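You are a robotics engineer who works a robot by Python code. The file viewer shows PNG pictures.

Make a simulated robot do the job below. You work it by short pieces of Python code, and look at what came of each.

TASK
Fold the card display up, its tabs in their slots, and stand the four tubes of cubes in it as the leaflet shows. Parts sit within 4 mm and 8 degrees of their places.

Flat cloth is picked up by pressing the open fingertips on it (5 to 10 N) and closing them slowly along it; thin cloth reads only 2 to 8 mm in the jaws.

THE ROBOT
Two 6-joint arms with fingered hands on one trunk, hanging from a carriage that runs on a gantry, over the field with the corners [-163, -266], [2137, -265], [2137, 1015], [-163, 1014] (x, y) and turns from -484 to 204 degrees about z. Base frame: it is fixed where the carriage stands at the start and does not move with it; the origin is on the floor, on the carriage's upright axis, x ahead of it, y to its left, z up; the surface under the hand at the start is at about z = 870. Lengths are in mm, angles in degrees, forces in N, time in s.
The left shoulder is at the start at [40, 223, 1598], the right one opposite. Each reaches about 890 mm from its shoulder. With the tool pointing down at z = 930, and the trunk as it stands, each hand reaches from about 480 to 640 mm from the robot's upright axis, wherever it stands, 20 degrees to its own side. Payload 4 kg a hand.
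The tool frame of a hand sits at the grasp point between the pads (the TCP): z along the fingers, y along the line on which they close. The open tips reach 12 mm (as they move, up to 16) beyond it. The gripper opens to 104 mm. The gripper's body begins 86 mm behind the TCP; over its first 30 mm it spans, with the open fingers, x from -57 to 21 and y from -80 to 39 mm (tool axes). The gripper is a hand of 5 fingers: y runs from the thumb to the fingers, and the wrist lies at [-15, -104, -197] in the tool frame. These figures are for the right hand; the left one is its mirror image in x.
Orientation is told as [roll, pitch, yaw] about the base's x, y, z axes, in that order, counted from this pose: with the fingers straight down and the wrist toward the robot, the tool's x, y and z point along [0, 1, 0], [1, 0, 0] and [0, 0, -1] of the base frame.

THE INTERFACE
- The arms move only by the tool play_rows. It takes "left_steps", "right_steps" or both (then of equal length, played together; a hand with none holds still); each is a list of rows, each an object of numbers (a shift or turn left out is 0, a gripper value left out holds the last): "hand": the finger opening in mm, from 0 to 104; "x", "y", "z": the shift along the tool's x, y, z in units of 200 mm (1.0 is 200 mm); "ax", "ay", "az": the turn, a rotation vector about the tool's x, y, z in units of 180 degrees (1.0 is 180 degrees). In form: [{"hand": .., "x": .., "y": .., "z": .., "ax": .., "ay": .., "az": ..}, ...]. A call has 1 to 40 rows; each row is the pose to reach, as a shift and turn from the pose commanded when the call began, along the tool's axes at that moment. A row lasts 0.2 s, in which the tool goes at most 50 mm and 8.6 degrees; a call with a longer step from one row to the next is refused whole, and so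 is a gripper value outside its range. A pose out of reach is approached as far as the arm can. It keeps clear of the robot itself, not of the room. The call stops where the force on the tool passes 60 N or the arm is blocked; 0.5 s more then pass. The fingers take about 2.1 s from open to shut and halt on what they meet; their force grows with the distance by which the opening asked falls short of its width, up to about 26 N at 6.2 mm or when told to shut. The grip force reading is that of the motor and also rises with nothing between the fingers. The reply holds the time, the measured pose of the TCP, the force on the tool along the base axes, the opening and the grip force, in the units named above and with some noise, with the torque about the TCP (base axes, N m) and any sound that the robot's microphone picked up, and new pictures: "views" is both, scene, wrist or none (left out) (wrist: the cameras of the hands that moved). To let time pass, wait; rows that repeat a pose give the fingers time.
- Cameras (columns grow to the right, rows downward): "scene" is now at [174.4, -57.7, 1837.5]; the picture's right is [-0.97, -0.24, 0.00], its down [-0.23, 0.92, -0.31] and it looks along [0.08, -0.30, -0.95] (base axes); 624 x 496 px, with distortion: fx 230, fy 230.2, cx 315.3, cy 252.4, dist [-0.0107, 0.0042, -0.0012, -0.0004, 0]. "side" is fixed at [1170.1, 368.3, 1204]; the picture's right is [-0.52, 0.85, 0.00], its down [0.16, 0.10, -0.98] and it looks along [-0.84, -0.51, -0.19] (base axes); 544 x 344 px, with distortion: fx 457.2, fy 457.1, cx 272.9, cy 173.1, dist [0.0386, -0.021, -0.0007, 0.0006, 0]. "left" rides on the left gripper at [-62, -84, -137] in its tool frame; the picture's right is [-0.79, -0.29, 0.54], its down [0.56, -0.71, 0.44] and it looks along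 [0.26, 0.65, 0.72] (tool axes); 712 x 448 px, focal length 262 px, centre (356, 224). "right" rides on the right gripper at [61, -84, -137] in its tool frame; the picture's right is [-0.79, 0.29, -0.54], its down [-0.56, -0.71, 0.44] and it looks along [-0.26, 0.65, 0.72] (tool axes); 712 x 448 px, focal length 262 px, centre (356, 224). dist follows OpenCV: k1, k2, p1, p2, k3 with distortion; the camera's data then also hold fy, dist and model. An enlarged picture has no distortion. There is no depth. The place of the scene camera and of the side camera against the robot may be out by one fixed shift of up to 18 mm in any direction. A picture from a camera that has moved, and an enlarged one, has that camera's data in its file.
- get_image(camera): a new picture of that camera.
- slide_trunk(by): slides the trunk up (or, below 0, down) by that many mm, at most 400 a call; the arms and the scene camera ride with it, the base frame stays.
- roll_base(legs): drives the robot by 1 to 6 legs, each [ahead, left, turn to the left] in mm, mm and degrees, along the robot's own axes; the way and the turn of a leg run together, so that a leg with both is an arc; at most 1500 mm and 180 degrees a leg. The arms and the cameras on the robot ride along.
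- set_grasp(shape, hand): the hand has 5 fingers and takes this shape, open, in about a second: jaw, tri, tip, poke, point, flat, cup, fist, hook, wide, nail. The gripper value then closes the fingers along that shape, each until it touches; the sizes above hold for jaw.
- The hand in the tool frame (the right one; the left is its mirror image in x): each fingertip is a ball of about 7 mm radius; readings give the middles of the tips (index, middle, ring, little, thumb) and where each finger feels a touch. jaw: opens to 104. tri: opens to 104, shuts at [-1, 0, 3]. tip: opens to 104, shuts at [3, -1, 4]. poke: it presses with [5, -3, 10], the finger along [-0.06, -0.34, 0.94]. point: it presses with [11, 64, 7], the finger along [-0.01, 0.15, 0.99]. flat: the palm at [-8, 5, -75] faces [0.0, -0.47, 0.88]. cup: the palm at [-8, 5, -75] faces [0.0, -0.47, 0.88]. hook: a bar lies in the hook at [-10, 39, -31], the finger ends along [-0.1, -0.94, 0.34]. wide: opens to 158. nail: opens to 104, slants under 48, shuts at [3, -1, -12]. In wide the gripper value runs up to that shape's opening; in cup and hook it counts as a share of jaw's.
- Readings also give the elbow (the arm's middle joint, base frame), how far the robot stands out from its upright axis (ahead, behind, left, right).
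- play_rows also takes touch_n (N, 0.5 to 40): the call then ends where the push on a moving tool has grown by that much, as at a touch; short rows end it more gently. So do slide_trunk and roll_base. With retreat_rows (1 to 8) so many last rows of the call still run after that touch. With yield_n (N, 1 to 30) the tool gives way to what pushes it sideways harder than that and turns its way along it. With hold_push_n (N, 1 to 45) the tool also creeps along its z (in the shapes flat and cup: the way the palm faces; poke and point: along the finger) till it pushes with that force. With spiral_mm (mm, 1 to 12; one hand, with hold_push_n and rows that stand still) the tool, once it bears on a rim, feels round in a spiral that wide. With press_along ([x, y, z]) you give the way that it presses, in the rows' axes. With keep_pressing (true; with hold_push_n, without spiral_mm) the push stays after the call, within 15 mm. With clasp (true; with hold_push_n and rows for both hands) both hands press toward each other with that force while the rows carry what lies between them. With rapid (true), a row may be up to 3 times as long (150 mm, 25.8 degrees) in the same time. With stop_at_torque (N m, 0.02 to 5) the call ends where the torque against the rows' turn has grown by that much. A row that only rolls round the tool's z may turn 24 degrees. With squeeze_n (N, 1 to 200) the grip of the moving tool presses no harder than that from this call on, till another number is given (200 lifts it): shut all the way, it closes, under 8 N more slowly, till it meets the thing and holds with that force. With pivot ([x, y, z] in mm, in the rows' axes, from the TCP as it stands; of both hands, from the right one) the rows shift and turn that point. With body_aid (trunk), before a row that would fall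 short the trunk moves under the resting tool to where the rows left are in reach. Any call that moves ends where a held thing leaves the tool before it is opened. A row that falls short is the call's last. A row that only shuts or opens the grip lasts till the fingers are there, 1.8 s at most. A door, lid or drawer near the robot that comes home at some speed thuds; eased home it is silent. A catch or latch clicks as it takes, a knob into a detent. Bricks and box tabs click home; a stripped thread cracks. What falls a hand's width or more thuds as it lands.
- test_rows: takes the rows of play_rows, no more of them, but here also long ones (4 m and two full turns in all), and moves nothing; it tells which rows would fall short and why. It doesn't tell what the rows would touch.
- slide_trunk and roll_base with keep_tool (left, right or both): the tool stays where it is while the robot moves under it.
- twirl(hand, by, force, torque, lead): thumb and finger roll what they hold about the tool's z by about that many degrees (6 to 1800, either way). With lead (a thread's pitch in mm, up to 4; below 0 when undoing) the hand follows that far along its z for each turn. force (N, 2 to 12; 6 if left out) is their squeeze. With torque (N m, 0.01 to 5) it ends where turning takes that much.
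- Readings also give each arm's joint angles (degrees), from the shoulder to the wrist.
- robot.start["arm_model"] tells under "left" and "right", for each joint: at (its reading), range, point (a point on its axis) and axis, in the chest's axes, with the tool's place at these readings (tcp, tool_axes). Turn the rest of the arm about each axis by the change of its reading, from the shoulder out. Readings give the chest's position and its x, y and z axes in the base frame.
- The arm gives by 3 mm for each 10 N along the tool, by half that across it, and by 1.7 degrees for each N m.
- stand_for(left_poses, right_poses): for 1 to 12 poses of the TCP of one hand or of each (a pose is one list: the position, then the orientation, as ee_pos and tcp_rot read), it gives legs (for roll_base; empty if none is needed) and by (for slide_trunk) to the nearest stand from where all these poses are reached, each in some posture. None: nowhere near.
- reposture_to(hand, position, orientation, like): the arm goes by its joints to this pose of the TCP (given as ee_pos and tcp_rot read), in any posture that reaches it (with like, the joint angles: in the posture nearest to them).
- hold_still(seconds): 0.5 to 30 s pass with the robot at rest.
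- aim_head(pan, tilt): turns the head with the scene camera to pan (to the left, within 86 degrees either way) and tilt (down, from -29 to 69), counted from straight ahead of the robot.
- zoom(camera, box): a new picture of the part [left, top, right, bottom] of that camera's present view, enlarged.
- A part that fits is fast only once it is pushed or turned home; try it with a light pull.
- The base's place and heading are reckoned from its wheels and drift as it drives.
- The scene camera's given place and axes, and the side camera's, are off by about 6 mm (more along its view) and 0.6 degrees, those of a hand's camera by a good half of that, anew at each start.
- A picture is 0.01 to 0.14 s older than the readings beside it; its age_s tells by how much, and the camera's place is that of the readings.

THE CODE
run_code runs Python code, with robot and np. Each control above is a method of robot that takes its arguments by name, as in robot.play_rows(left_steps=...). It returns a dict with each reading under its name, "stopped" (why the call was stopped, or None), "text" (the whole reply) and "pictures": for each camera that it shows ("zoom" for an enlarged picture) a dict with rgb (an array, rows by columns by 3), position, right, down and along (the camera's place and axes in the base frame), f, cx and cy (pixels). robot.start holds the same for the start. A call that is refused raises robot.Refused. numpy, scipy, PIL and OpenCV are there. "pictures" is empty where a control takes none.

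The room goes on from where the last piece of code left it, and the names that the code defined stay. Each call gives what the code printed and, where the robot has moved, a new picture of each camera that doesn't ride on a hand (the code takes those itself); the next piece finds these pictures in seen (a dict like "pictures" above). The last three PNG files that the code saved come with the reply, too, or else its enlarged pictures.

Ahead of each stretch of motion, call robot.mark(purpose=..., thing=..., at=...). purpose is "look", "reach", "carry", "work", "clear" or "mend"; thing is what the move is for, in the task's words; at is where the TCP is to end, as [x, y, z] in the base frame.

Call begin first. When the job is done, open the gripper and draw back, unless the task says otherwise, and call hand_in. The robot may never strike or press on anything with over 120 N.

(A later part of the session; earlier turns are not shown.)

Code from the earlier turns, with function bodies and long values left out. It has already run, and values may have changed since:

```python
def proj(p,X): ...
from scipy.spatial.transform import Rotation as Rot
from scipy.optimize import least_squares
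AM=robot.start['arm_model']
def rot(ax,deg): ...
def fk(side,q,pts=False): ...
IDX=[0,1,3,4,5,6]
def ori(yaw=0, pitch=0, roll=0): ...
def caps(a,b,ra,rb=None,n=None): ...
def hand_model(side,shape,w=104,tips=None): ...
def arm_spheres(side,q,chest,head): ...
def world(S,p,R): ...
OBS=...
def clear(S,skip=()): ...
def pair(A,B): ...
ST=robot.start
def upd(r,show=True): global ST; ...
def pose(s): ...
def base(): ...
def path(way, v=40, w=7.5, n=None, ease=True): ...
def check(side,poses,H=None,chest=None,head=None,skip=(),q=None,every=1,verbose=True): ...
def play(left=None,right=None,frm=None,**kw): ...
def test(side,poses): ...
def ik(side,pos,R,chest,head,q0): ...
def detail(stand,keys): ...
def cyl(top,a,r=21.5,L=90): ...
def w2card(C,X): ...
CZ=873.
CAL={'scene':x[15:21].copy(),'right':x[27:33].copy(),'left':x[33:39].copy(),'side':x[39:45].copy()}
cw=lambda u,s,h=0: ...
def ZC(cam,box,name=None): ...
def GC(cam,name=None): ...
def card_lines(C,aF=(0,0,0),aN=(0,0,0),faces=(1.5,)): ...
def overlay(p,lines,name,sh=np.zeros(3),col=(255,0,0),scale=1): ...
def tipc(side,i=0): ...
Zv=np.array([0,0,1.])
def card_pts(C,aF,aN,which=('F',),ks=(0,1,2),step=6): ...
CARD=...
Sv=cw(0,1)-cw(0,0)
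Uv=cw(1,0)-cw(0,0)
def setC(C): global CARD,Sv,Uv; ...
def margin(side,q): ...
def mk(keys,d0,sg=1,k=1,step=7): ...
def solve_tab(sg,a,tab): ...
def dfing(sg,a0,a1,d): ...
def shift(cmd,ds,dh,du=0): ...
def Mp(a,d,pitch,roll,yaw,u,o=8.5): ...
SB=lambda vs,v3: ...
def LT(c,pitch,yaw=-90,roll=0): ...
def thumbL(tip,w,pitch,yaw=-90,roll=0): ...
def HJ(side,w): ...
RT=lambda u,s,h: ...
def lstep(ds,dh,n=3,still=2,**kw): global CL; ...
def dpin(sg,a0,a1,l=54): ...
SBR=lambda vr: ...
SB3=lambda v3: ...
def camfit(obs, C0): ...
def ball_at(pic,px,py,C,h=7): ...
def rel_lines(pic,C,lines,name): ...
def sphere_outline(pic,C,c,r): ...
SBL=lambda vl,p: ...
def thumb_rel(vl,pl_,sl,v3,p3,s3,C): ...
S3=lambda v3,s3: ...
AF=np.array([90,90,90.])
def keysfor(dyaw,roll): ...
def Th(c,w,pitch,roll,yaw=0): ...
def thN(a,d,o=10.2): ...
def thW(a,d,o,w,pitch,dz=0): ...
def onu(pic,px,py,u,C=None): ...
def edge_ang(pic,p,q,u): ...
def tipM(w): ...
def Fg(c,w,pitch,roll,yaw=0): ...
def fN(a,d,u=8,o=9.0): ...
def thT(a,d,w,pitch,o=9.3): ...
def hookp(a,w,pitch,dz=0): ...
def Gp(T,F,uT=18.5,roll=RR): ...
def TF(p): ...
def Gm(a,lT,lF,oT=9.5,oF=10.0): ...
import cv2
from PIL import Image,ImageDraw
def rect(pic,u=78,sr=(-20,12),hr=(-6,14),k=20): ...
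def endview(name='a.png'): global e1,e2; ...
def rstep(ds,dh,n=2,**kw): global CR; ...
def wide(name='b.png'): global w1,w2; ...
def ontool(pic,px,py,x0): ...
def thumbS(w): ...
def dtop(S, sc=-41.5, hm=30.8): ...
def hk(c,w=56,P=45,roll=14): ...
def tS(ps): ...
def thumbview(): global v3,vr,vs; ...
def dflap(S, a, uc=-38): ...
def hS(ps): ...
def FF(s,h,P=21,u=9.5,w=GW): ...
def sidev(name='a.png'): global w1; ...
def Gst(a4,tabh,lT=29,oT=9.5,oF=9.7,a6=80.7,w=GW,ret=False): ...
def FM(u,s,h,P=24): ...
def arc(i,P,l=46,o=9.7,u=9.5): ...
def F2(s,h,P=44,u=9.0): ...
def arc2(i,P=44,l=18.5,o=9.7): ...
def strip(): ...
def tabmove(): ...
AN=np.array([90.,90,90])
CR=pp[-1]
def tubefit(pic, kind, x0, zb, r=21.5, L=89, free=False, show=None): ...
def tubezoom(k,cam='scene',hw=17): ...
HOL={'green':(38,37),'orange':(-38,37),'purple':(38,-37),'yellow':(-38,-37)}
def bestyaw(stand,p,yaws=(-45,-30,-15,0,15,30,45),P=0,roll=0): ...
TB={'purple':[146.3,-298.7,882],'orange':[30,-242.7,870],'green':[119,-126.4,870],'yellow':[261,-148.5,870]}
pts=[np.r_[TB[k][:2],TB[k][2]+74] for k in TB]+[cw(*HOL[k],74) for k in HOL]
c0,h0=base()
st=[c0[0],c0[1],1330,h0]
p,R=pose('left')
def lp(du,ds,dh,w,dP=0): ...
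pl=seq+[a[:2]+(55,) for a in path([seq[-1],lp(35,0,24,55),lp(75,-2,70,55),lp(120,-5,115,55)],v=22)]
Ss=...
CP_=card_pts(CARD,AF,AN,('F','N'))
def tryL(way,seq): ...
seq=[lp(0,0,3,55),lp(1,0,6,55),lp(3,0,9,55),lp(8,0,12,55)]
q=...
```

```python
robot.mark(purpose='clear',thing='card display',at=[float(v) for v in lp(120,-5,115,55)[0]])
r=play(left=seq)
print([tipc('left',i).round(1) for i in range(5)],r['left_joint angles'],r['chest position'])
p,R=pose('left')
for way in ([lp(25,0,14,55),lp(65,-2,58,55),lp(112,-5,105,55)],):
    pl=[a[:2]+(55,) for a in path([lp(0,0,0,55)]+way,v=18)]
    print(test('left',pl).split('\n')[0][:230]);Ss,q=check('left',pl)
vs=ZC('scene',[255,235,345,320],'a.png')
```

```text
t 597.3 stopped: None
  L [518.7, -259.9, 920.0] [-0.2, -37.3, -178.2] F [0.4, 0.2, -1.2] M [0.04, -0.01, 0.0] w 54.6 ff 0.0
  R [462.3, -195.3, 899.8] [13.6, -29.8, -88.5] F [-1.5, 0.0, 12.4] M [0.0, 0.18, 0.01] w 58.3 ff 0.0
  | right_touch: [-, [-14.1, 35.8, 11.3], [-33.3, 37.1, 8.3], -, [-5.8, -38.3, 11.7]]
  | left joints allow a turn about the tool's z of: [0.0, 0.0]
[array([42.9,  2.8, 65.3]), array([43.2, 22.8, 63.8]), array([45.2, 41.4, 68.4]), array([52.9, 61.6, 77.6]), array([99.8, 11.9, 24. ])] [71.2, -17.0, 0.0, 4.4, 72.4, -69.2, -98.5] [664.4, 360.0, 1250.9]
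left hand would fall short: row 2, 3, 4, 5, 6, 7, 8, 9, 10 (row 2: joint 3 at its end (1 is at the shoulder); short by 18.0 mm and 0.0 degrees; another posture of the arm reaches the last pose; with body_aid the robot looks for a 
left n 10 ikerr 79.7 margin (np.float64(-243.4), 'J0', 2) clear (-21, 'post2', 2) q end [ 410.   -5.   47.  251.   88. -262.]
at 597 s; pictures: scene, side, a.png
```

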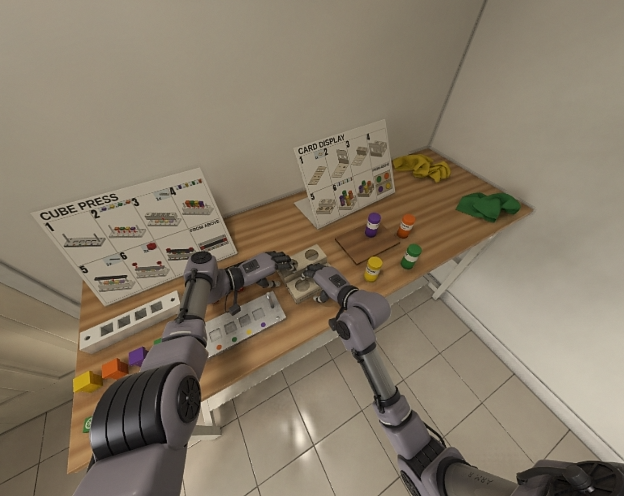

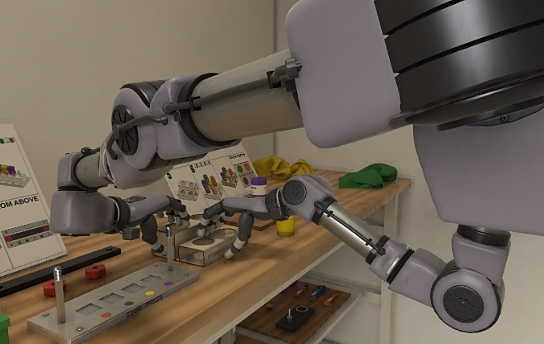

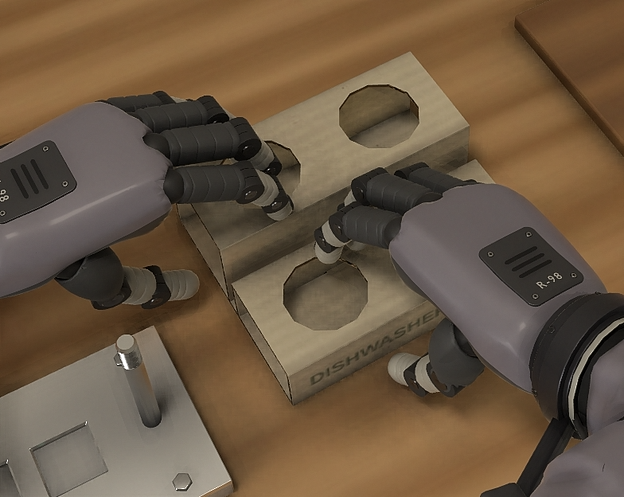

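```python
c0,h0=base();q0=np.array(ST['left_joint angles']);Cc=rot([0,0,1],h0);p,R=pose('left')
def fkw(side,q):
    T,R_=fk(side,q)[:2];return Cc@T+c0,Cc@R_
T0_,R0w=fkw('left',q0);print(T0_-p)
def sol(dx,dz,q):
    def f(x):
        qq=q0.copy();qq[[0,1,4,5,6]]=x;T,R_=fkw('left',qq);return np.r_[T[0]-T0_[0]-dx,T[2]-T0_[2]-dz,100*Rot.from_matrix(R_@R0w.T).as_rotvec()]
    qq=q0.copy();qq[[0,1,4,5,6]]=least_squares(f,q[[0,1,4,5,6]]).x;return qq
q=q0;pl=[];Ss=[]
for dx,dz in ((4,8),(12,24),(24,45),(40,68),(60,90),(82,108),(104,122),(120,130),(126,133)):
    q=sol(dx,dz,q);T,R_=fkw('left',q);pl.append((p+T-T0_,R,None));S=np.vstack([world(hand_model('left','jaw',55),*pl[-1][:2]),arm_spheres('left',q,c0,h0)])
    print(q.round(),pl[-1][0].round(),clear(S),round(pair(S,CP_)))
print(test('left',pl).split('\n')[0][:230])
```

```text
[ 1.3  0.  -1.8]
[ 72. -17.   0.   4.  72. -70. -98.] [ 523. -264.  928.] (20, 'plate') 11
[ 74. -16.   0.   4.  72. -71. -96.] [ 531. -272.  944.] (33, 'plate') 26
[ 76. -15.   0.   4.  73. -72. -95.] [ 543. -282.  965.] (56, 'plate') 39
[ 78. -13.   0.   4.  73. -74. -93.] [ 559. -292.  988.] (74, 'post1') 63
[ 80. -12.   0.   4.  73. -77. -92.] [ 579. -302. 1010.] (87, 'post1') 92
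[ 82. -10.   0.   4.  73. -79. -91.] [ 601. -309. 1028.] (103, 'post1') 119
[ 83.  -8.   0.   4.  73. -81. -90.] [ 623. -314. 1042.] (121, 'post1') 141
[ 84.  -6.   0.   4.  74. -83. -90.] [ 639. -317. 1050.] (127, 'post2') 156
[ 84.  -6.   0.   4.  74. -83. -90.] [ 645. -317. 1053.] (130, 'post2') 162
every row is in reach
at 597 s; pictures: scene, side
```

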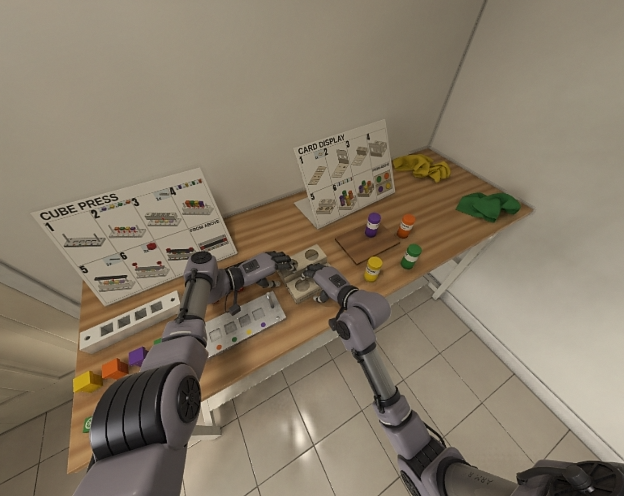

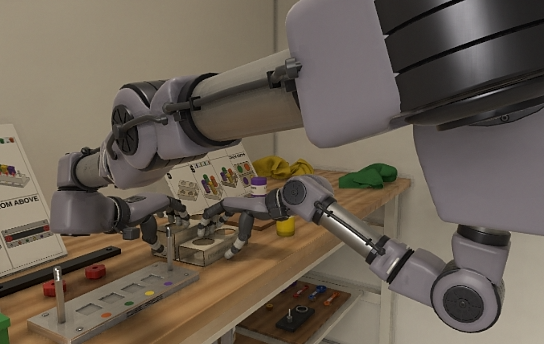

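```python
def sol2(dx,dz,j4,q):
    b=q0.copy();b[3]=j4
    def f(x):
        qq=b.copy();qq[[0,1,4,5,6]]=x;T,R_=fkw('left',qq);return np.r_[T[0]-T0_[0]-dx,T[2]-T0_[2]-dz,100*Rot.from_matrix(R_@R0w.T).as_rotvec()]
    qq=b.copy();qq[[0,1,4,5,6]]=least_squares(f,q[[0,1,4,5,6]]).x;return qq
q=q0;pl2=[]
for (dx,dz),j4 in zip(((4,8),(12,24),(24,45),(40,68),(60,90),(82,108),(104,122),(120,130),(126,133)),(6,9,13,18,24,30,35,38,39)):
    q=sol2(dx,dz,j4,q);T,R_=fkw('left',q);pl2.append((p+T-T0_,R,None));S=np.vstack([world(hand_model('left','jaw',55),*pl2[-1][:2]),arm_spheres('left',q,c0,h0)])
    print(q.round(),pl2[-1][0].round(),clear(S),round(pair(S,CP_)))
print(test('left',pl2).split('\n')[0][:230])
def cylobs(x,y,zb,r=21.5,L=88):
    def f(P):
        d=np.hypot(P[:,0]-x,P[:,1]-y)-r;e=np.maximum(P[:,2]-zb-L,zb-P[:,2]);return np.hypot(np.maximum(d,0),np.maximum(e,0))+np.minimum(np.maximum(d,e),0)
    return f
for k in TB: OBS[k]=cylobs(*TB[k])
YG={'green':20,'orange':0,'purple':5,'yellow':25};YP=30
def gp(k,dz=0): return (np.array([TB[k][0],TB[k][1],TB[k][2]+73+dz]),ori(YG[k],0,0))
way=[CR[:2],shift(CR[:2],0,25),(np.array([420,-175,985.]),ori(8,22,12)),(np.array([270,-140,1020.]),ori(15,8,4)),gp('green',52)]
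pr=path(way,v=36,w=6)
Ss,q=check('right',pr,hand_model('right','jaw',58));print([round(pair(S,CP_)) for S in Ss],test('right',pr).split('\n')[0][:200])
```

```text
[ 71. -17.   0.   6.  72. -70. -97.] [ 523. -266.  928.] (20, 'plate') 11
[ 71. -16.   0.   9.  71. -72. -94.] [ 531. -276.  944.] (35, 'plate') 26
[ 71. -15.   0.  13.  70. -74. -90.] [ 543. -288.  965.] (58, 'plate') 39
[ 71. -14.   0.  18.  69. -77. -86.] [ 559. -299.  988.] (81, 'post1') 63
[ 70. -12.   0.  24.  69. -80. -82.] [ 579. -309. 1010.] (94, 'post1') 92
[ 69. -10.   0.  30.  69. -83. -78.] [ 601. -314. 1028.] (108, 'post1') 120
[ 68.  -8.   0.  35.  70. -86. -75.] [ 623. -316. 1042.] (122, 'post2') 141
[ 67.  -7.   0.  38.  70. -88. -73.] [ 639. -316. 1050.] (127, 'post2') 156
[ 67.  -6.   0.  39.  71. -89. -73.] [ 645. -317. 1053.] (130, 'post2') 162
every row is in reach
right n 13 ikerr 21.2 margin (np.float64(7.8), 'J1', 0) clear (16, 'table', 0) q end [ -5.  86. 101.  92. -49. -11.]
[8, 24, 54, 78, 92, 106, 117, 133, 152, 174, 199, 224, 236] right hand would fall short: row 10, 11, 12 (row 10: the arm can't take that pose from this posture; short by 19.0 mm and 1.0 degrees; another posture of the arm reaches the last pose; with body_aid t
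at 597 s; pictures: scene, side
```

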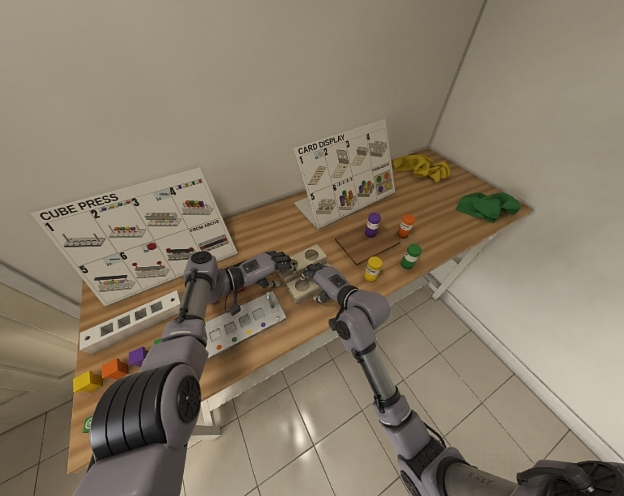

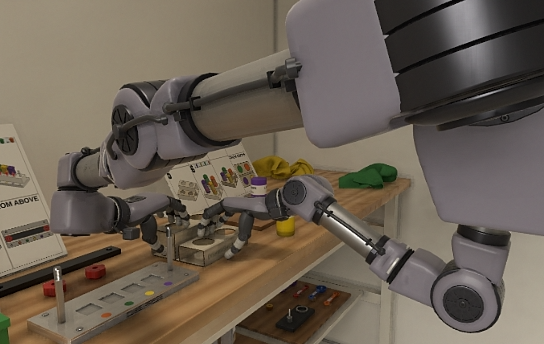

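```python
for Zc in (1250,1300,1330,1360):
    print(Zc)
    for k in TB:
        o=[]
        for yw in (-30,-15,0,15,30):
            qs=[ik('right',np.array(TB[k])+[0,0,73+dz],ori(yw,0,0),np.array([c0[0],c0[1],Zc]),h0,[30,40,0,70,50,-70,-40]) for dz in (0,105)]
            o.append('%d:m%d J2 %d e%d'%(yw,min(margin('right',a[0]).min() for a in qs),max(a[0][1] for a in qs),max(a[1] for a in qs)))
        print('  ',k,o)
```

```text
1250
   purple ['-30:m24 J2 25 e0', '-15:m25 J2 28 e0', '0:m26 J2 31 e0', '15:m24 J2 33 e0', '30:m15 J2 33 e0']
   orange ['-30:m30 J2 41 e0', '-15:m31 J2 43 e0', '0:m26 J2 45 e0', '15:m10 J2 44 e0', '30:m-24 J2 41 e27']
   green ['-30:m29 J2 69 e2', '-15:m30 J2 79 e29', '0:m34 J2 97 e30', '15:m39 J2 91 e23', '30:m47 J2 81 e0']
   yellow ['-30:m0 J2 23 e0', '-15:m6 J2 34 e0', '0:m16 J2 44 e0', '15:m24 J2 52 e0', '30:m27 J2 55 e0']
1300
   purple ['-30:m30 J2 25 e0', '-15:m31 J2 28 e0', '0:m31 J2 31 e0', '15:m24 J2 33 e0', '30:m5 J2 32 e0']
   orange ['-30:m31 J2 40 e0', '-15:m28 J2 43 e0', '0:m20 J2 44 e0', '15:m0 J2 43 e3', '30:m3 J2 42 e35']
   green ['-30:m30 J2 73 e0', '-15:m31 J2 78 e17', '0:m35 J2 90 e25', '15:m40 J2 90 e18', '30:m47 J2 78 e0']
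   yellow ['-30:m7 J2 23 e0', '-15:m13 J2 32 e0', '0:m22 J2 42 e0', '15:m25 J2 50 e0', '30:m29 J2 52 e0']
1330
   purple ['-30:m32 J2 25 e0', '-15:m32 J2 28 e0', '0:m29 J2 31 e0', '15:m19 J2 32 e0', '30:m4 J2 32 e3']
   orange ['-30:m27 J2 40 e0', '-15:m24 J2 42 e0', '0:m14 J2 44 e0', '15:m-4 J2 43 e16', '30:m3 J2 42 e40']
   green ['-30:m32 J2 65 e0', '-15:m33 J2 90 e8', '0:m36 J2 91 e17', '15:m41 J2 85 e1', '30:m49 J2 74 e0']
   yellow ['-30:m12 J2 22 e0', '-15:m18 J2 31 e0', '0:m24 J2 40 e0', '15:m26 J2 47 e0', '30:m31 J2 50 e0']
1360
   purple ['-30:m27 J2 24 e0', '-15:m28 J2 27 e0', '0:m24 J2 30 e0', '15:m12 J2 32 e0', '30:m3 J2 32 e16']
   orange ['-30:m21 J2 39 e0', '-15:m17 J2 41 e0', '0:m3 J2 43 e0', '15:m3 J2 42 e27', '30:m3 J2 41 e46']
   green ['-30:m34 J2 60 e0', '-15:m35 J2 71 e0', '0:m38 J2 79 e0', '15:m43 J2 76 e0', '30:m50 J2 69 e0']
   yellow ['-30:m17 J2 21 e0', '-15:m23 J2 29 e0', '0:m26 J2 38 e0', '15:m28 J2 44 e0', '30:m32 J2 48 e0']
at 597 s; pictures: none, as the robot has not moved
```

```python
for Zc in (1250,1300):
    for k in ('green','yellow'):
        o=[]
        for yw in (-45,40,50,60):
            qs=[ik('right',np.array(TB[k])+[0,0,73+dz],ori(yw,0,0),np.array([c0[0],c0[1],Zc]),h0,[30,40,0,70,50,-70,-40]) for dz in (0,105)]
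            o.append('%d:m%d J2 %d e%d'%(yw,min(margin('right',a[0]).min() for a in qs),max(a[0][1] for a in qs),max(a[1] for a in qs)))
        print(Zc,k,o)
YG['green']=50
way=[CR[:2],shift(CR[:2],0,25),(np.array([420,-185,985.]),ori(14,22,12)),(np.array([275,-165,1020.]),ori(38,7,4)),gp('green',52)]
pr=path(way,v=36,w=6)
q=np.array(ST['right_joint angles'])
for a in pr:
    q,e,PP=ik('right',a[0],a[1],c0,h0,q);print(a[0].round(),q[IDX].round(),round(e,1))
print(test('right',pr).split('\n')[0][:200])
def hp(k,h): return (cw(*HOL[k],73+h),ori(YP,0,0))
w2=[gp('green',52),gp('green'),gp('green',60),(np.array([230,-190,1052.]),ori(45,0,0)),hp('green',95),hp('green',0)]
p2=path(w2,v=45,w=6)
for a in p2:
    q,e,PP=ik('right',a[0],a[1],c0,h0,q);print(a[0].round(),q[IDX].round(),round(e,1))
print(test('right',pr+p2).split('\n')[0][:200])
```

```text
1250 green ['-45:m15 J2 57 e0', '40:m34 J2 72 e0', '50:m22 J2 66 e0', '60:m11 J2 61 e0']
1250 yellow ['-45:m-3 J2 16 e0', '40:m24 J2 54 e0', '50:m19 J2 52 e0', '60:m13 J2 49 e0']
1300 green ['-45:m21 J2 55 e0', '40:m39 J2 70 e0', '50:m27 J2 65 e0', '60:m17 J2 60 e0']
1300 yellow ['-45:m3 J2 15 e0', '40:m29 J2 52 e0', '50:m24 J2 50 e0', '60:m18 J2 48 e0']
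[ 462. -196.  913.] [  2.  -2. 119.  13. -55.  -1.] 0.0
[ 454. -193.  946.] [  5.   2. 123.  17. -63.   1.] 0.0
[ 437. -189.  970.] [  8.  11. 125.  26. -70.   4.] 0.1
[ 417. -184.  987.] [ 11.  21. 125.  36. -74.   6.] 0.0
[ 393. -181.  998.] [ 13.  30. 124.  46. -75.   6.] 0.0
[ 366. -177. 1007.] [ 15.  38. 121.  56. -75.   3.] 0.1
[ 336. -174. 1014.] [ 17.  45. 118.  65. -76.  -2.] 0.1
[ 302. -169. 1019.] [ 19.  50. 113.  73. -78.  -9.] 0.1
[ 267. -164. 1020.] [ 21.  55. 108.  80. -80. -17.] 0.1
[ 233. -157. 1018.] [ 22.  58. 103.  84. -82. -24.] 0.1
[ 199. -149. 1014.] [ 22.  61.  98.  88. -83. -32.] 0.0
[ 166. -140. 1008.] [ 22.  63.  93.  90. -85. -39.] 0.0
[ 133. -131. 1000.] [ 22.  64.  87.  92. -86. -46.] 0.0
[ 119. -126.  995.] [ 22.  65.  85.  92. -87. -50.] 0.0
every row is in reach
[ 119. -126.  971.] [ 21.  63.  84.  91. -85. -51.] 0.0
[ 119. -126.  960.] [ 20.  63.  83.  91. -84. -52.] 0.1
[ 119. -126. 1004.] [ 23.  65.  85.  93. -88. -49.] 0.1
[ 147. -144. 1032.] [ 29.  61.  89.  88. -92. -42.] 0.1
[ 184. -165. 1045.] [ 34.  55.  92.  81. -96. -35.] 0.1
[ 223. -186. 1052.] [  37.   47.   95.   73. -100.  -30.] 0.1
[ 263. -205. 1052.] [  39.   39.   97.   65. -103.  -25.] 0.1
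[ 304. -221. 1051.] [  41.   31.   98.   55. -105.  -22.] 0.1
[ 346. -237. 1051.] [  43.   22.   98.   45. -107.  -21.] 0.0
[ 388. -252. 1050.] [  45.   13.   97.   35. -108.  -20.] 0.0
[ 430. -267. 1048.] [  46.    5.   95.   25. -107.  -20.] 0.0
[ 472. -282. 1045.] [  48.   -2.   91.   16. -105.  -20.] 0.0
[ 484. -286. 1011.] [  45.   -4.   89.   13. -100.  -21.] 0.0
[ 484. -286.  966.] [ 41.  -4.  88.  13. -95. -22.] 0.0
[ 484. -286.  946.] [ 39.  -4.  87.  13. -92. -23.] 0.0
every row is in reach
at 597 s; pictures: scene, side
```

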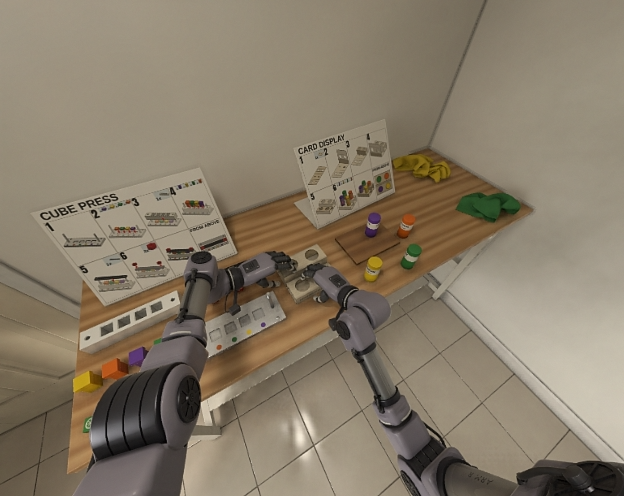

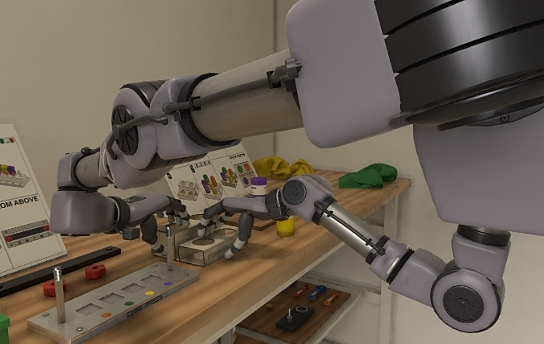

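```python
Ss,q=check('right',pr,hand_model('right','jaw',58))
robot.mark(purpose='reach',thing='green tube of cubes',at=[float(v) for v in gp('green')[0]])
r=play(left=pl2,right=[a[:2]+(None,) for a in pr],frm={'right':CR[:2]});CR=pr[-1][:2]+(None,)
print(r['left_joint angles'],r['right_joint angles'],r['chest position'])
if r['stopped'] is None:
    r=upd(robot.set_grasp(shape='tri',hand='right'));print(r['right_fingertips'],r['right_gripper_width'])
vr=GC('right','a.png')
vs=ZC('scene',[265,240,345,320]);overlay(vs,card_lines(CARD,AF,AN),'b.png')
v3=ZC('side',[140,205,260,280],'c.png')
```

```text
right n 14 ikerr 0.1 margin (np.float64(7.8), 'J1', 0) clear (16, 'table', 0) q end [ 22.  65.  85.  92. -87. -50.]
t 601.4 stopped: None
  L [645.2, -317.0, 1053.0] [-0.2, -37.3, -178.2] F [-1.0, -0.5, -1.0] M [0.02, -0.03, 0.01] w 54.6 ff 0.1
  R [119.3, -124.6, 995.3] [-0.2, -0.2, -40.2] F [-0.5, 0.6, -0.2] M [-0.01, 0.0, 0.03] w 60.8 ff 0.0
  | left joints allow a turn about the tool's z of: [0.0, -70.0]
  | right joints allow a turn about the tool's z of: [20.0, -30.0]
[68.1, -6.3, 0.0, 37.4, 70.8, -88.7, -73.2] [21.9, 65.3, 0.0, 85.4, 92.8, -86.1, -49.2] [665.5, 361.0, 1249.1]
t 602.3 stopped: None
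  L [645.1, -316.9, 1052.9] [-0.3, -37.3, -178.2] F [-0.4, 0.0, -0.1] M [-0.01, 0.02, -0.01] w 54.6 ff 0.0
  R [119.5, -124.7, 995.4] [-0.2, -0.2, -40.3] F [-0.1, 0.3, 0.6] M [0.01, -0.02, 0.01] w 96.7 ff 0.0
[[11.4, 56.3, 3.0], [-10.1, 59.2, 3.4], [-25.7, -8.3, -50.6], [-41.9, -10.5, -58.0], [-0.1, -58.9, 1.2]] 96.7
at 604 s; pictures: scene, side, a.png, b.png, c.png
```

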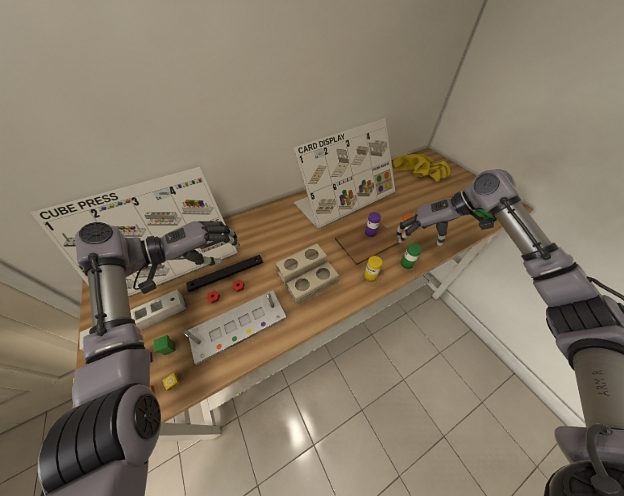

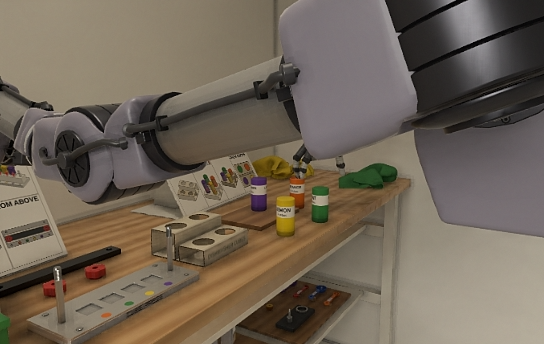

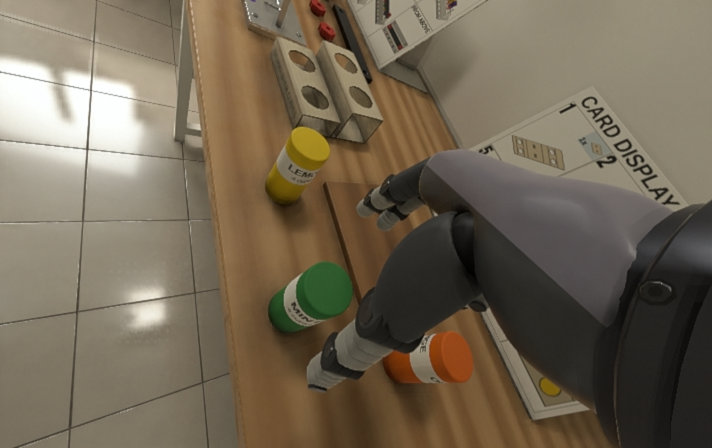

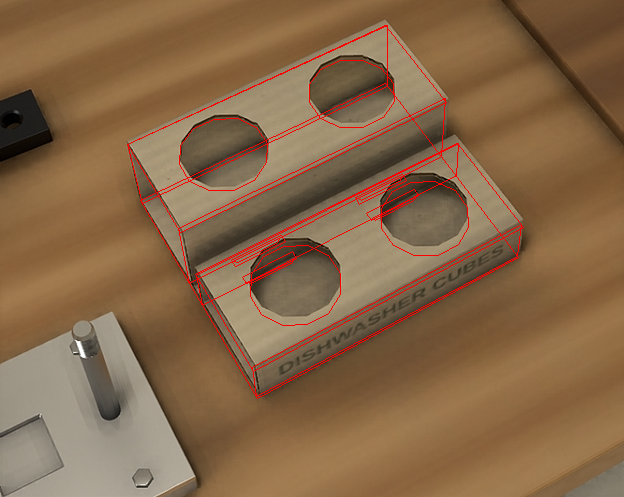

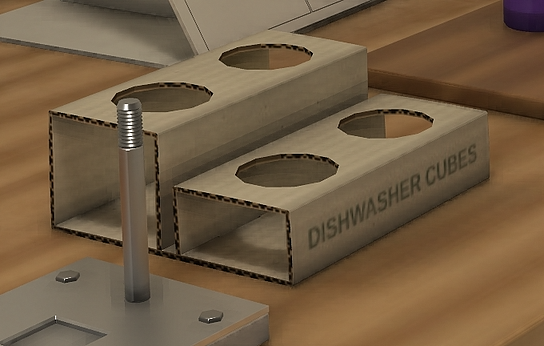

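```python
w1=ZC('side',[145,215,215,272])
Image.fromarray(rect(w1,sr=(-76,76),hr=(-6,62),k=9)).save('a.png')
def handzoom(X,hw=60):
    c=proj(GC('right'),np.array(X))[0];x0=int(np.clip(c[0]-hw*1.59,0,712-hw*3.18));y0=int(np.clip(c[1]-hw,0,448-2*hw));return ZC('right',[x0,y0,int(x0+hw*3.18),y0+2*hw])
def showfit(z,x,zb,name):
    I=Image.fromarray(z['rgb']);d=ImageDraw.Draw(I)
    for c in cyl([x[0],x[1],zb+(x[3] if len(x)>2 else 87)],[0,0,1],x[2] if len(x)>2 else 21.2,x[3] if len(x)>2 else 87): d.line([tuple(a) for a in proj(z,c)],fill=(0,255,255))
    I.save(name)
z=handzoom(np.array(TB['green'])+[0,0,55],50)
x,e=tubefit(z,'green',TB['green'],870,free=True);print('hand',x.round(1),e);showfit(z,x,870,'b.png')
x,e=tubefit(z,'green',TB['green'],870,21.2,87);print('hand fixed',x.round(1),e)
for cam in ('scene','side'):
    z=tubezoom('green',cam);x,e=tubefit(z,'green',TB['green'],870,21.2,87);print(cam,x.round(1),e)
z=handzoom(np.array(TB['yellow'])+[0,0,45],50);x,e=tubefit(z,'yellow',TB['yellow'],870,21.2,87);print('hand yellow',x.round(1),e)
```

```text
hand [ 123.7 -128.2   21.4   85.3] 0.1268201448148235
hand fixed [ 123.6 -127.6] 0.32281847396761754
scene [ 119.1 -126.4] 0.5097586146488913
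side [ 117.9 -127.7] 0.5900687951786106
hand yellow [ 266.6 -149.6] 0.6517595829222963
at 609 s; pictures: a.png, b.png
```

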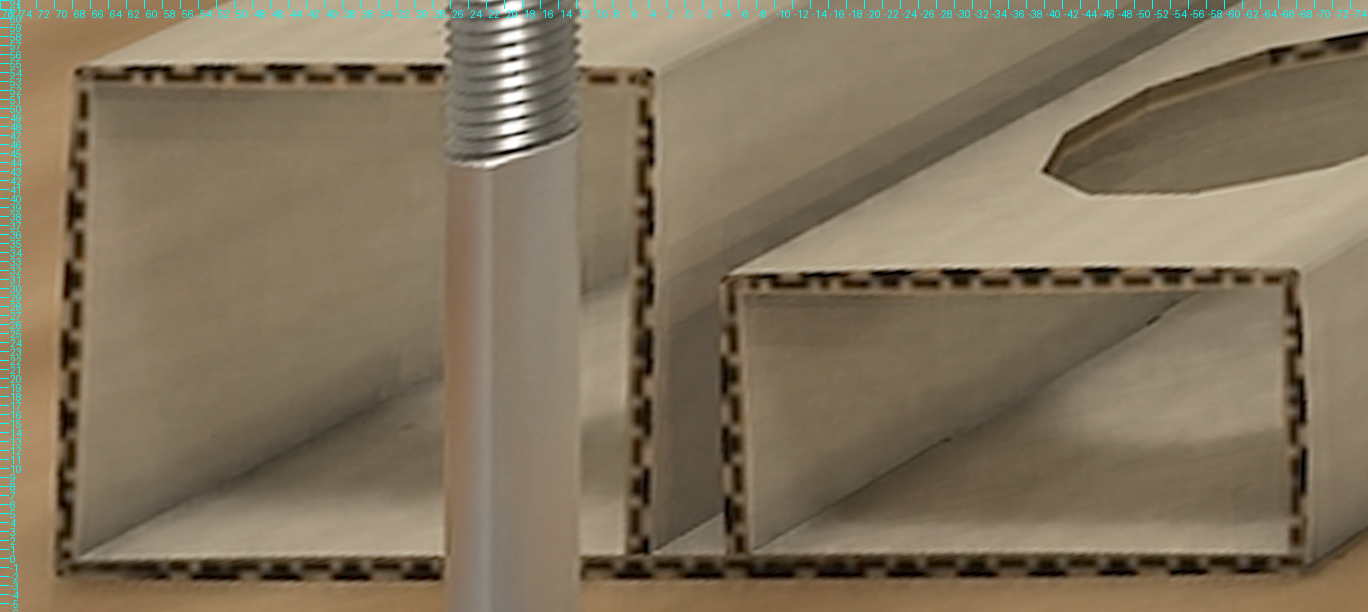

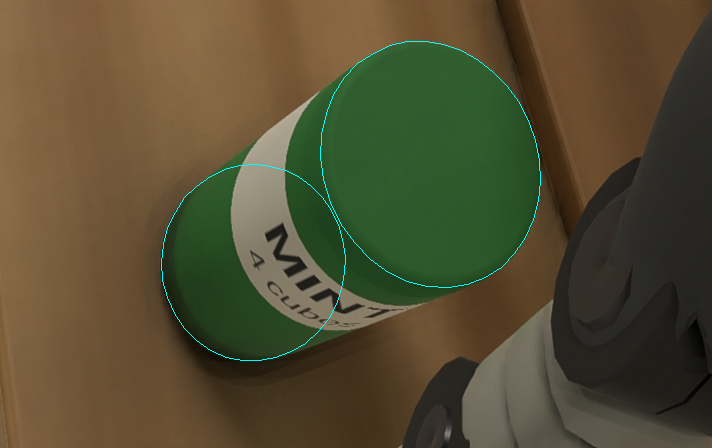

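```python
def tipov(pic,name,side='right',idx=(0,1,4),extra=None):
    p,R=pose(side);I=Image.fromarray(pic['rgb']);d=ImageDraw.Draw(I)
    for i in idx:
        X=p+R@np.array(ST[side+'_fingertips'][i]);c=proj(pic,X)[0];rr=7.5*pic['f']/np.linalg.norm(X-pic['position']);d.ellipse([c[0]-rr,c[1]-rr,c[0]+rr,c[1]+rr],outline=(0,255,255))
    for L in (extra or []): d.line([tuple(a) for a in proj(pic,L)],fill=(255,0,255))
    I.save(name)
r=upd(robot.hold_still(seconds=0.5));print(r['right_fingertips'])
z=ZC('scene',[390,212,455,268]);tipov(z,'a.png')
z=ZC('right',[250,170,480,410]);tipov(z,'b.png')
z=ZC('side',[285,150,360,200]);tipov(z,'c.png')
print(CAL)
```

```text
t 611.2 stopped: None
  L [645.2, -317.0, 1052.9] [-0.3, -37.3, -178.2] F [0.3, 0.1, 0.7] M [0.04, -0.01, 0.03] w 54.6 ff 0.0
  R [119.5, -124.7, 995.3] [-0.2, -0.2, -40.2] F [0.3, -0.7, -0.2] M [0.01, -0.01, 0.05] w 96.2 ff 0.1
  | left_mean force: [-0.08, -0.47, 0.12]
  | right_mean force: [0.23, -0.38, -0.22]
[[11.6, 57.3, 3.1], [-10.1, 59.2, 3.4], [-26.4, -7.1, -55.8], [-42.3, -10.3, -61.2], [-0.1, -58.9, 1.2]]
{'scene': array([-2. , -1.3,  9.3, -0.3, -0.2, -0.3]), 'right': array([ 1.5, -0.5, -1.1,  0.1,  0. , -0. ]), 'left': array([-0.5,  0.3,  0.2,  0.2, -0.3, -0.2]), 'side': array([-7.3, -0.4, 11.3, -0.1, -0. , -0.1])}
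at 613 s; pictures: scene, side, a.png, b.png, c.png
```

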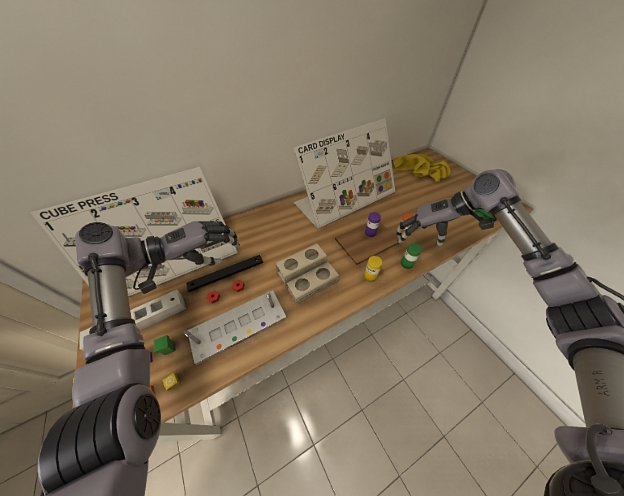

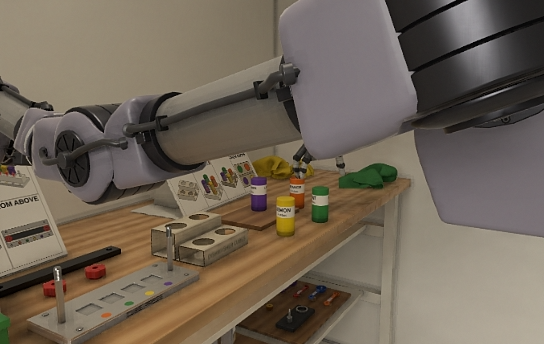

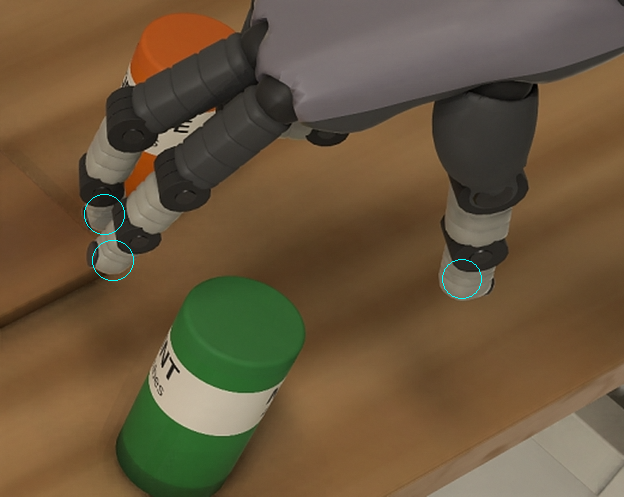

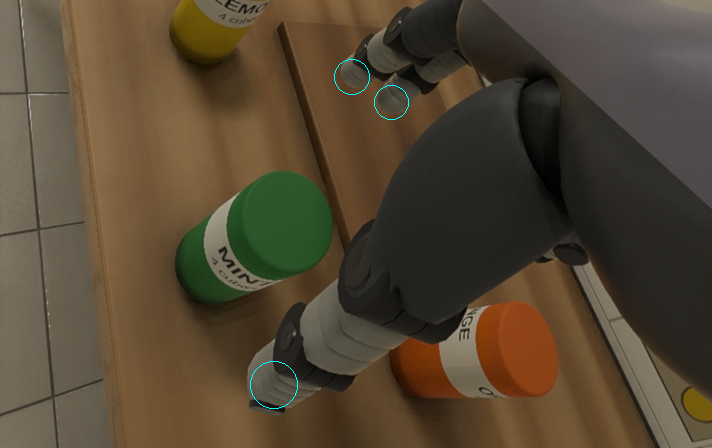

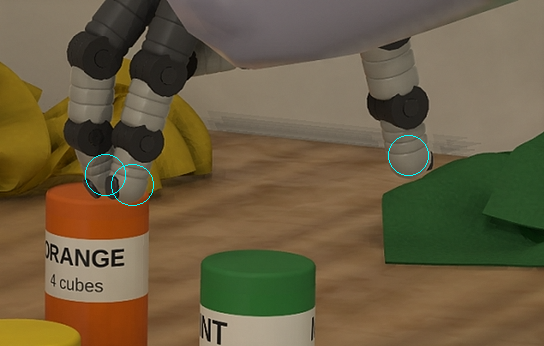

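```python
TB['green'][:2]=[119.6,-127.0]
TOFF=np.array([-0.7,0.6,0])
def gp(k,dz=0):
    R_=ori(YG[k],0,0);return (np.array([TB[k][0],TB[k][1],TB[k][2]+73+dz])-R_@TOFF,R_)
def grasp(k):
    global CR
    pp=path([CR[:2],gp(k,28),gp(k,0)],v=16);pp=[a[:2]+(62,) for a in pp]
    robot.mark(purpose='reach',thing=k+' tube of cubes',at=[float(v) for v in gp(k)[0]])
    r=play(right=pp+[pp[-1][:2]+(0,)]*2,frm={'right':CR[:2]},squeeze_n=18);CR=pp[-1][:2]+(None,)
    print(r['right_fingertips']);return r
r=grasp('green')
z=ZC('scene',[390,222,445,275]);tipov(z,'a.png')
z=ZC('right',[230,170,460,410]);tipov(z,'b.png')
z=ZC('side',[290,165,360,230]);tipov(z,'c.png')
```

```text
t 616.2 stopped: None
  L [645.2, -316.9, 1052.9] [-0.3, -37.3, -178.2] F [-0.9, -0.4, -0.2] M [0.0, -0.03, 0.0] w 54.6 ff 0.1
  R [121.0, -126.0, 940.6] [-0.1, -0.2, -40.2] F [-0.7, -0.6, -0.1] M [0.0, 0.04, -0.01] w 35.6 ff 12.7
  | left_mean force: [0.25, 0.19, 0.13]
  | right_mean force: [-0.02, 0.13, -0.08]
  | right_touch: [[5.6, 20.0, 3.7], [-6.9, 18.5, 3.0], -, -, [-0.5, -20.4, 3.8]]
  | right joints allow a turn about the tool's z of: [150.0, -30.0]
[[8.0, 24.3, 3.7], [-9.7, 23.1, 2.9], [-25.9, -6.6, -61.1], [-41.4, -10.5, -66.3], [-0.2, -25.9, 3.0]]
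at 616 s; pictures: scene, side, a.png, b.png, c.png
```

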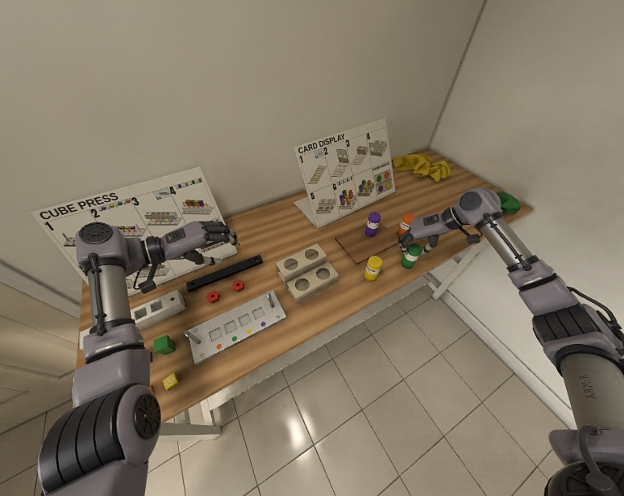

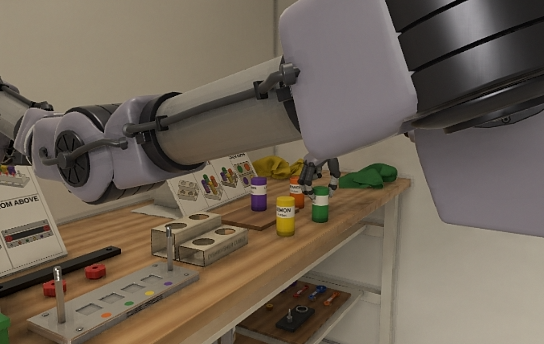

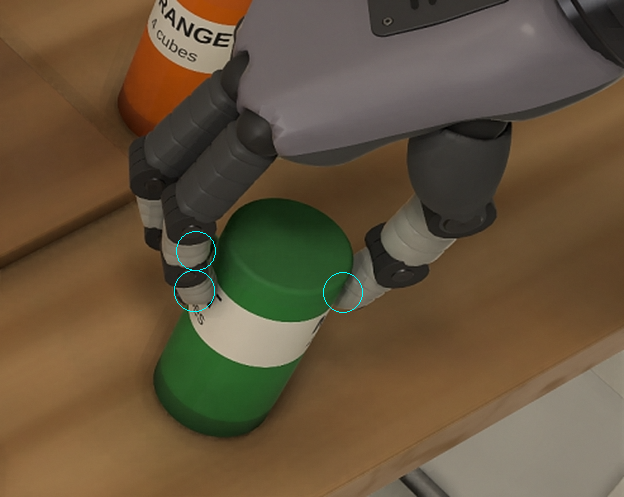

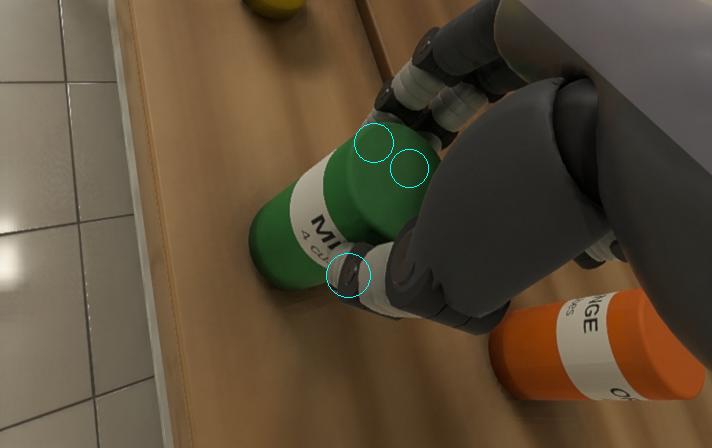

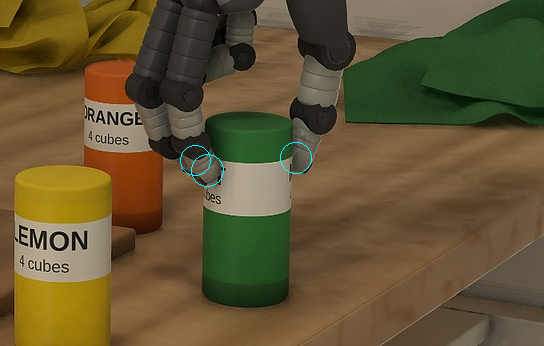

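```python
from scipy.ndimage import map_coordinates,gaussian_filter
HH={'green':55.0,'orange':55.0,'purple':32.0,'yellow':32.0}
def holefit(pic,c,h,excl=None,draw=None,free_r=False):
    # c: world xy guess; fits the 12-gon's top rim
    g=gaussian_filter(pic['rgb'].astype(float).mean(2),1.0);c=np.array(c,float);r0=22.5
    an=np.radians(CARD[2]+np.arange(0,360,30));N=np.c_[np.cos(an),np.sin(an)];T=np.c_[-N[:,1],N[:,0]]
    sat=cv2.cvtColor(pic['rgb'],cv2.COLOR_RGB2HSV)
    for rng in (4.5,2.0,1.2):
        A=[];b=[];P=[]
        for n,t in zip(N,T):
            for tt in (-3.5,0,3.5):
                d=np.arange(-rng,rng+.01,.1);X=np.c_[c+n*(r0+d[:,None])+t*tt,np.full(len(d),CZ+h)];px=proj(pic,X)
                if px.min()<2 or px[:,0].max()>g.shape[1]-3 or px[:,1].max()>g.shape[0]-3: continue
                if excl is not None and excl[px[:,1].astype(int),px[:,0].astype(int)].any(): continue
                v=map_coordinates(g,[px[:,1],px[:,0]],order=1);gr=np.gradient(np.log(v+5));i=gr.argmax()
                if gr[i]<0.006 or i in(0,len(d)-1): continue
                A.append(np.r_[n,1.0 if free_r else 0]);b.append(d[i]);P.append(px[i])
        A=np.array(A);b=np.array(b);s=least_squares(lambda x:np.r_[A@x-b,x[2]*.01],np.zeros(3),loss='cauchy',f_scale=.25);c=c+s.x[:2];r0+=s.x[2]
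    if draw is not None:
        for q in P: draw.ellipse([q[0]-1,q[1]-1,q[0]+1,q[1]+1],fill=(0,255,0))
        av=an+np.radians(15);V=np.c_[c+r0/np.cos(np.radians(15))*np.c_[np.cos(av),np.sin(av)],np.full(12,CZ+h)];draw.line([tuple(a) for a in proj(pic,np.r_[V,V[:1]])],fill=(255,0,0))
    return c,r0,len(b),float(np.median(abs(s.fun[:-1])))
HW={}
for cam,box,nm in (('scene',[275,240,345,305],'a.png'),('side',[150,208,250,262],'b.png')):
    z=ZC(cam,box);I=Image.fromarray(z['rgb']);d=ImageDraw.Draw(I)
    for k in HOL:
        c,r0,n,e=holefit(z,cw(HOL[k][0],HOL[k][1]+(2 if HH[k]<40 else 0))[:2],HH[k],draw=d,free_r=True);print(cam,k,c.round(1),w2card(CARD,np.r_[c,CZ])[:2].round(1),round(r0,2),n,round(e,2));HW[cam,k]=c
    I.save(nm)
```

```text
scene green [ 483.4 -285.6] [37.3 36.7] 22.31 36 0.1
scene orange [ 407.3 -288.4] [-38.8  37.6] 22.31 36 0.1
scene purple [ 480.9 -214.4] [ 36.6 -34.6] 22.22 36 0.12
scene yellow [ 404.9 -217. ] [-39.5 -33.9] 22.23 36 0.09
side green [ 484.4 -284.7] [38.3 35.7] 22.34 28 0.17
side orange [ 408.6 -287.1] [-37.5  36.3] 22.03 33 0.23
side purple [ 482.2 -213.5] [ 37.9 -35.5] 21.84 36 0.23
side yellow [ 406.  -216.5] [-38.4 -34.4] 21.85 33 0.17
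at 616 s; pictures: a.png, b.png
```

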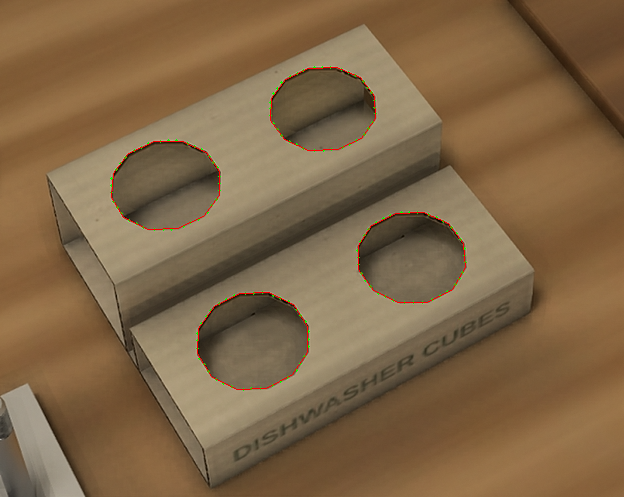

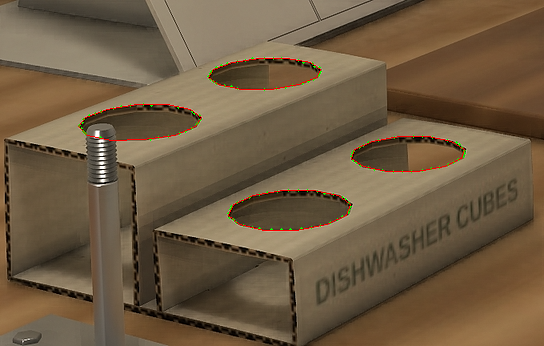

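```python
HC={k:(HW['scene',k]+HW['side',k])/2 for k in HOL}
setC([444.6,-250.9,2.05])
def hp(k,hb,d=71.0,yaw=None):
    R_=ori(YP if yaw is None else yaw,0,0);return (np.r_[HC[k],CZ+hb+d]-R_@np.array([-0.7,0.3,0]),R_)
def tubeS(a,d=71): return caps(a[0]+a[1]@np.array([0,0,d-21.]),a[0]+a[1]@np.array([0,0,d-66.]),21.5)
def carry(k,mid,hb):
    global CR
    pp=path([CR[:2],shift(CR[:2],0,35)]+mid+[hp(k,hb+22),hp(k,hb)],v=38,w=6)
    Ss,q=check('right',pp,hand_model('right','jaw',36),skip=(k,))
    cl=[]
    for a in pp:
        B=np.vstack(cyl(a[0]+a[1]@np.array([0,0,-16.]),a[1]@[0,0,-1.],21.5,87));B=np.c_[B,np.zeros(len(B))]
        cl.append(min(clear(B,(k,'table','board'))[0],round(pair(B,card_pts(CARD,AF,AN,('F','N'))))))
    print('tube clear',cl);t=test('right',pp);print(t.split('\n')[0][:200])
    if 'every row' in t and min(cl)>=4:
        robot.mark(purpose='carry',thing=k+' tube of cubes',at=[float(v) for v in hp(k,0)[0]])
        r=play(right=pp+[pp[-1]],frm={'right':CR[:2]});CR=pp[-1][:2]+(None,);return r
r=carry('green',[(np.array([190,-175,1042.]),ori(46,0,0)),(np.array([340,-240,1052.]),ori(37,0,0))],63)
vs=ZC('scene',[270,215,335,300],'a.png');v3=ZC('side',[140,165,240,250],'b.png');vr=ZC('right',[170,160,450,350],'c.png')
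```

```text
right n 14 ikerr 0.1 margin (np.float64(7.0), 'J4', 9) clear (74, 'orange', 0) q end [  44.   -4.   89.   13. -100.  -21.]
tube clear [100, 92, 68, 43, 25, 23, 35, 59, 53, 52, 49, 43, 25, 8]
every row is in reach
t 619.7 stopped: None
  L [645.3, -316.9, 1052.8] [-0.3, -37.3, -178.2] F [0.0, 0.7, 0.6] M [0.01, 0.0, 0.0] w 54.6 ff 0.0
  R [486.2, -284.8, 1006.0] [0.1, -0.1, -60.0] F [-0.5, 1.0, -0.8] M [0.03, 0.03, -0.01] w 33.5 ff 17.9
  | right_touch: [[6.1, 20.2, 3.8], [-7.9, 18.8, 4.4], -, -, [0.0, -21.0, 2.8]]
  | right joints allow a turn about the tool's z of: [130.0, -60.0]
at 620 s; pictures: scene, side, a.png, b.png, c.png
```

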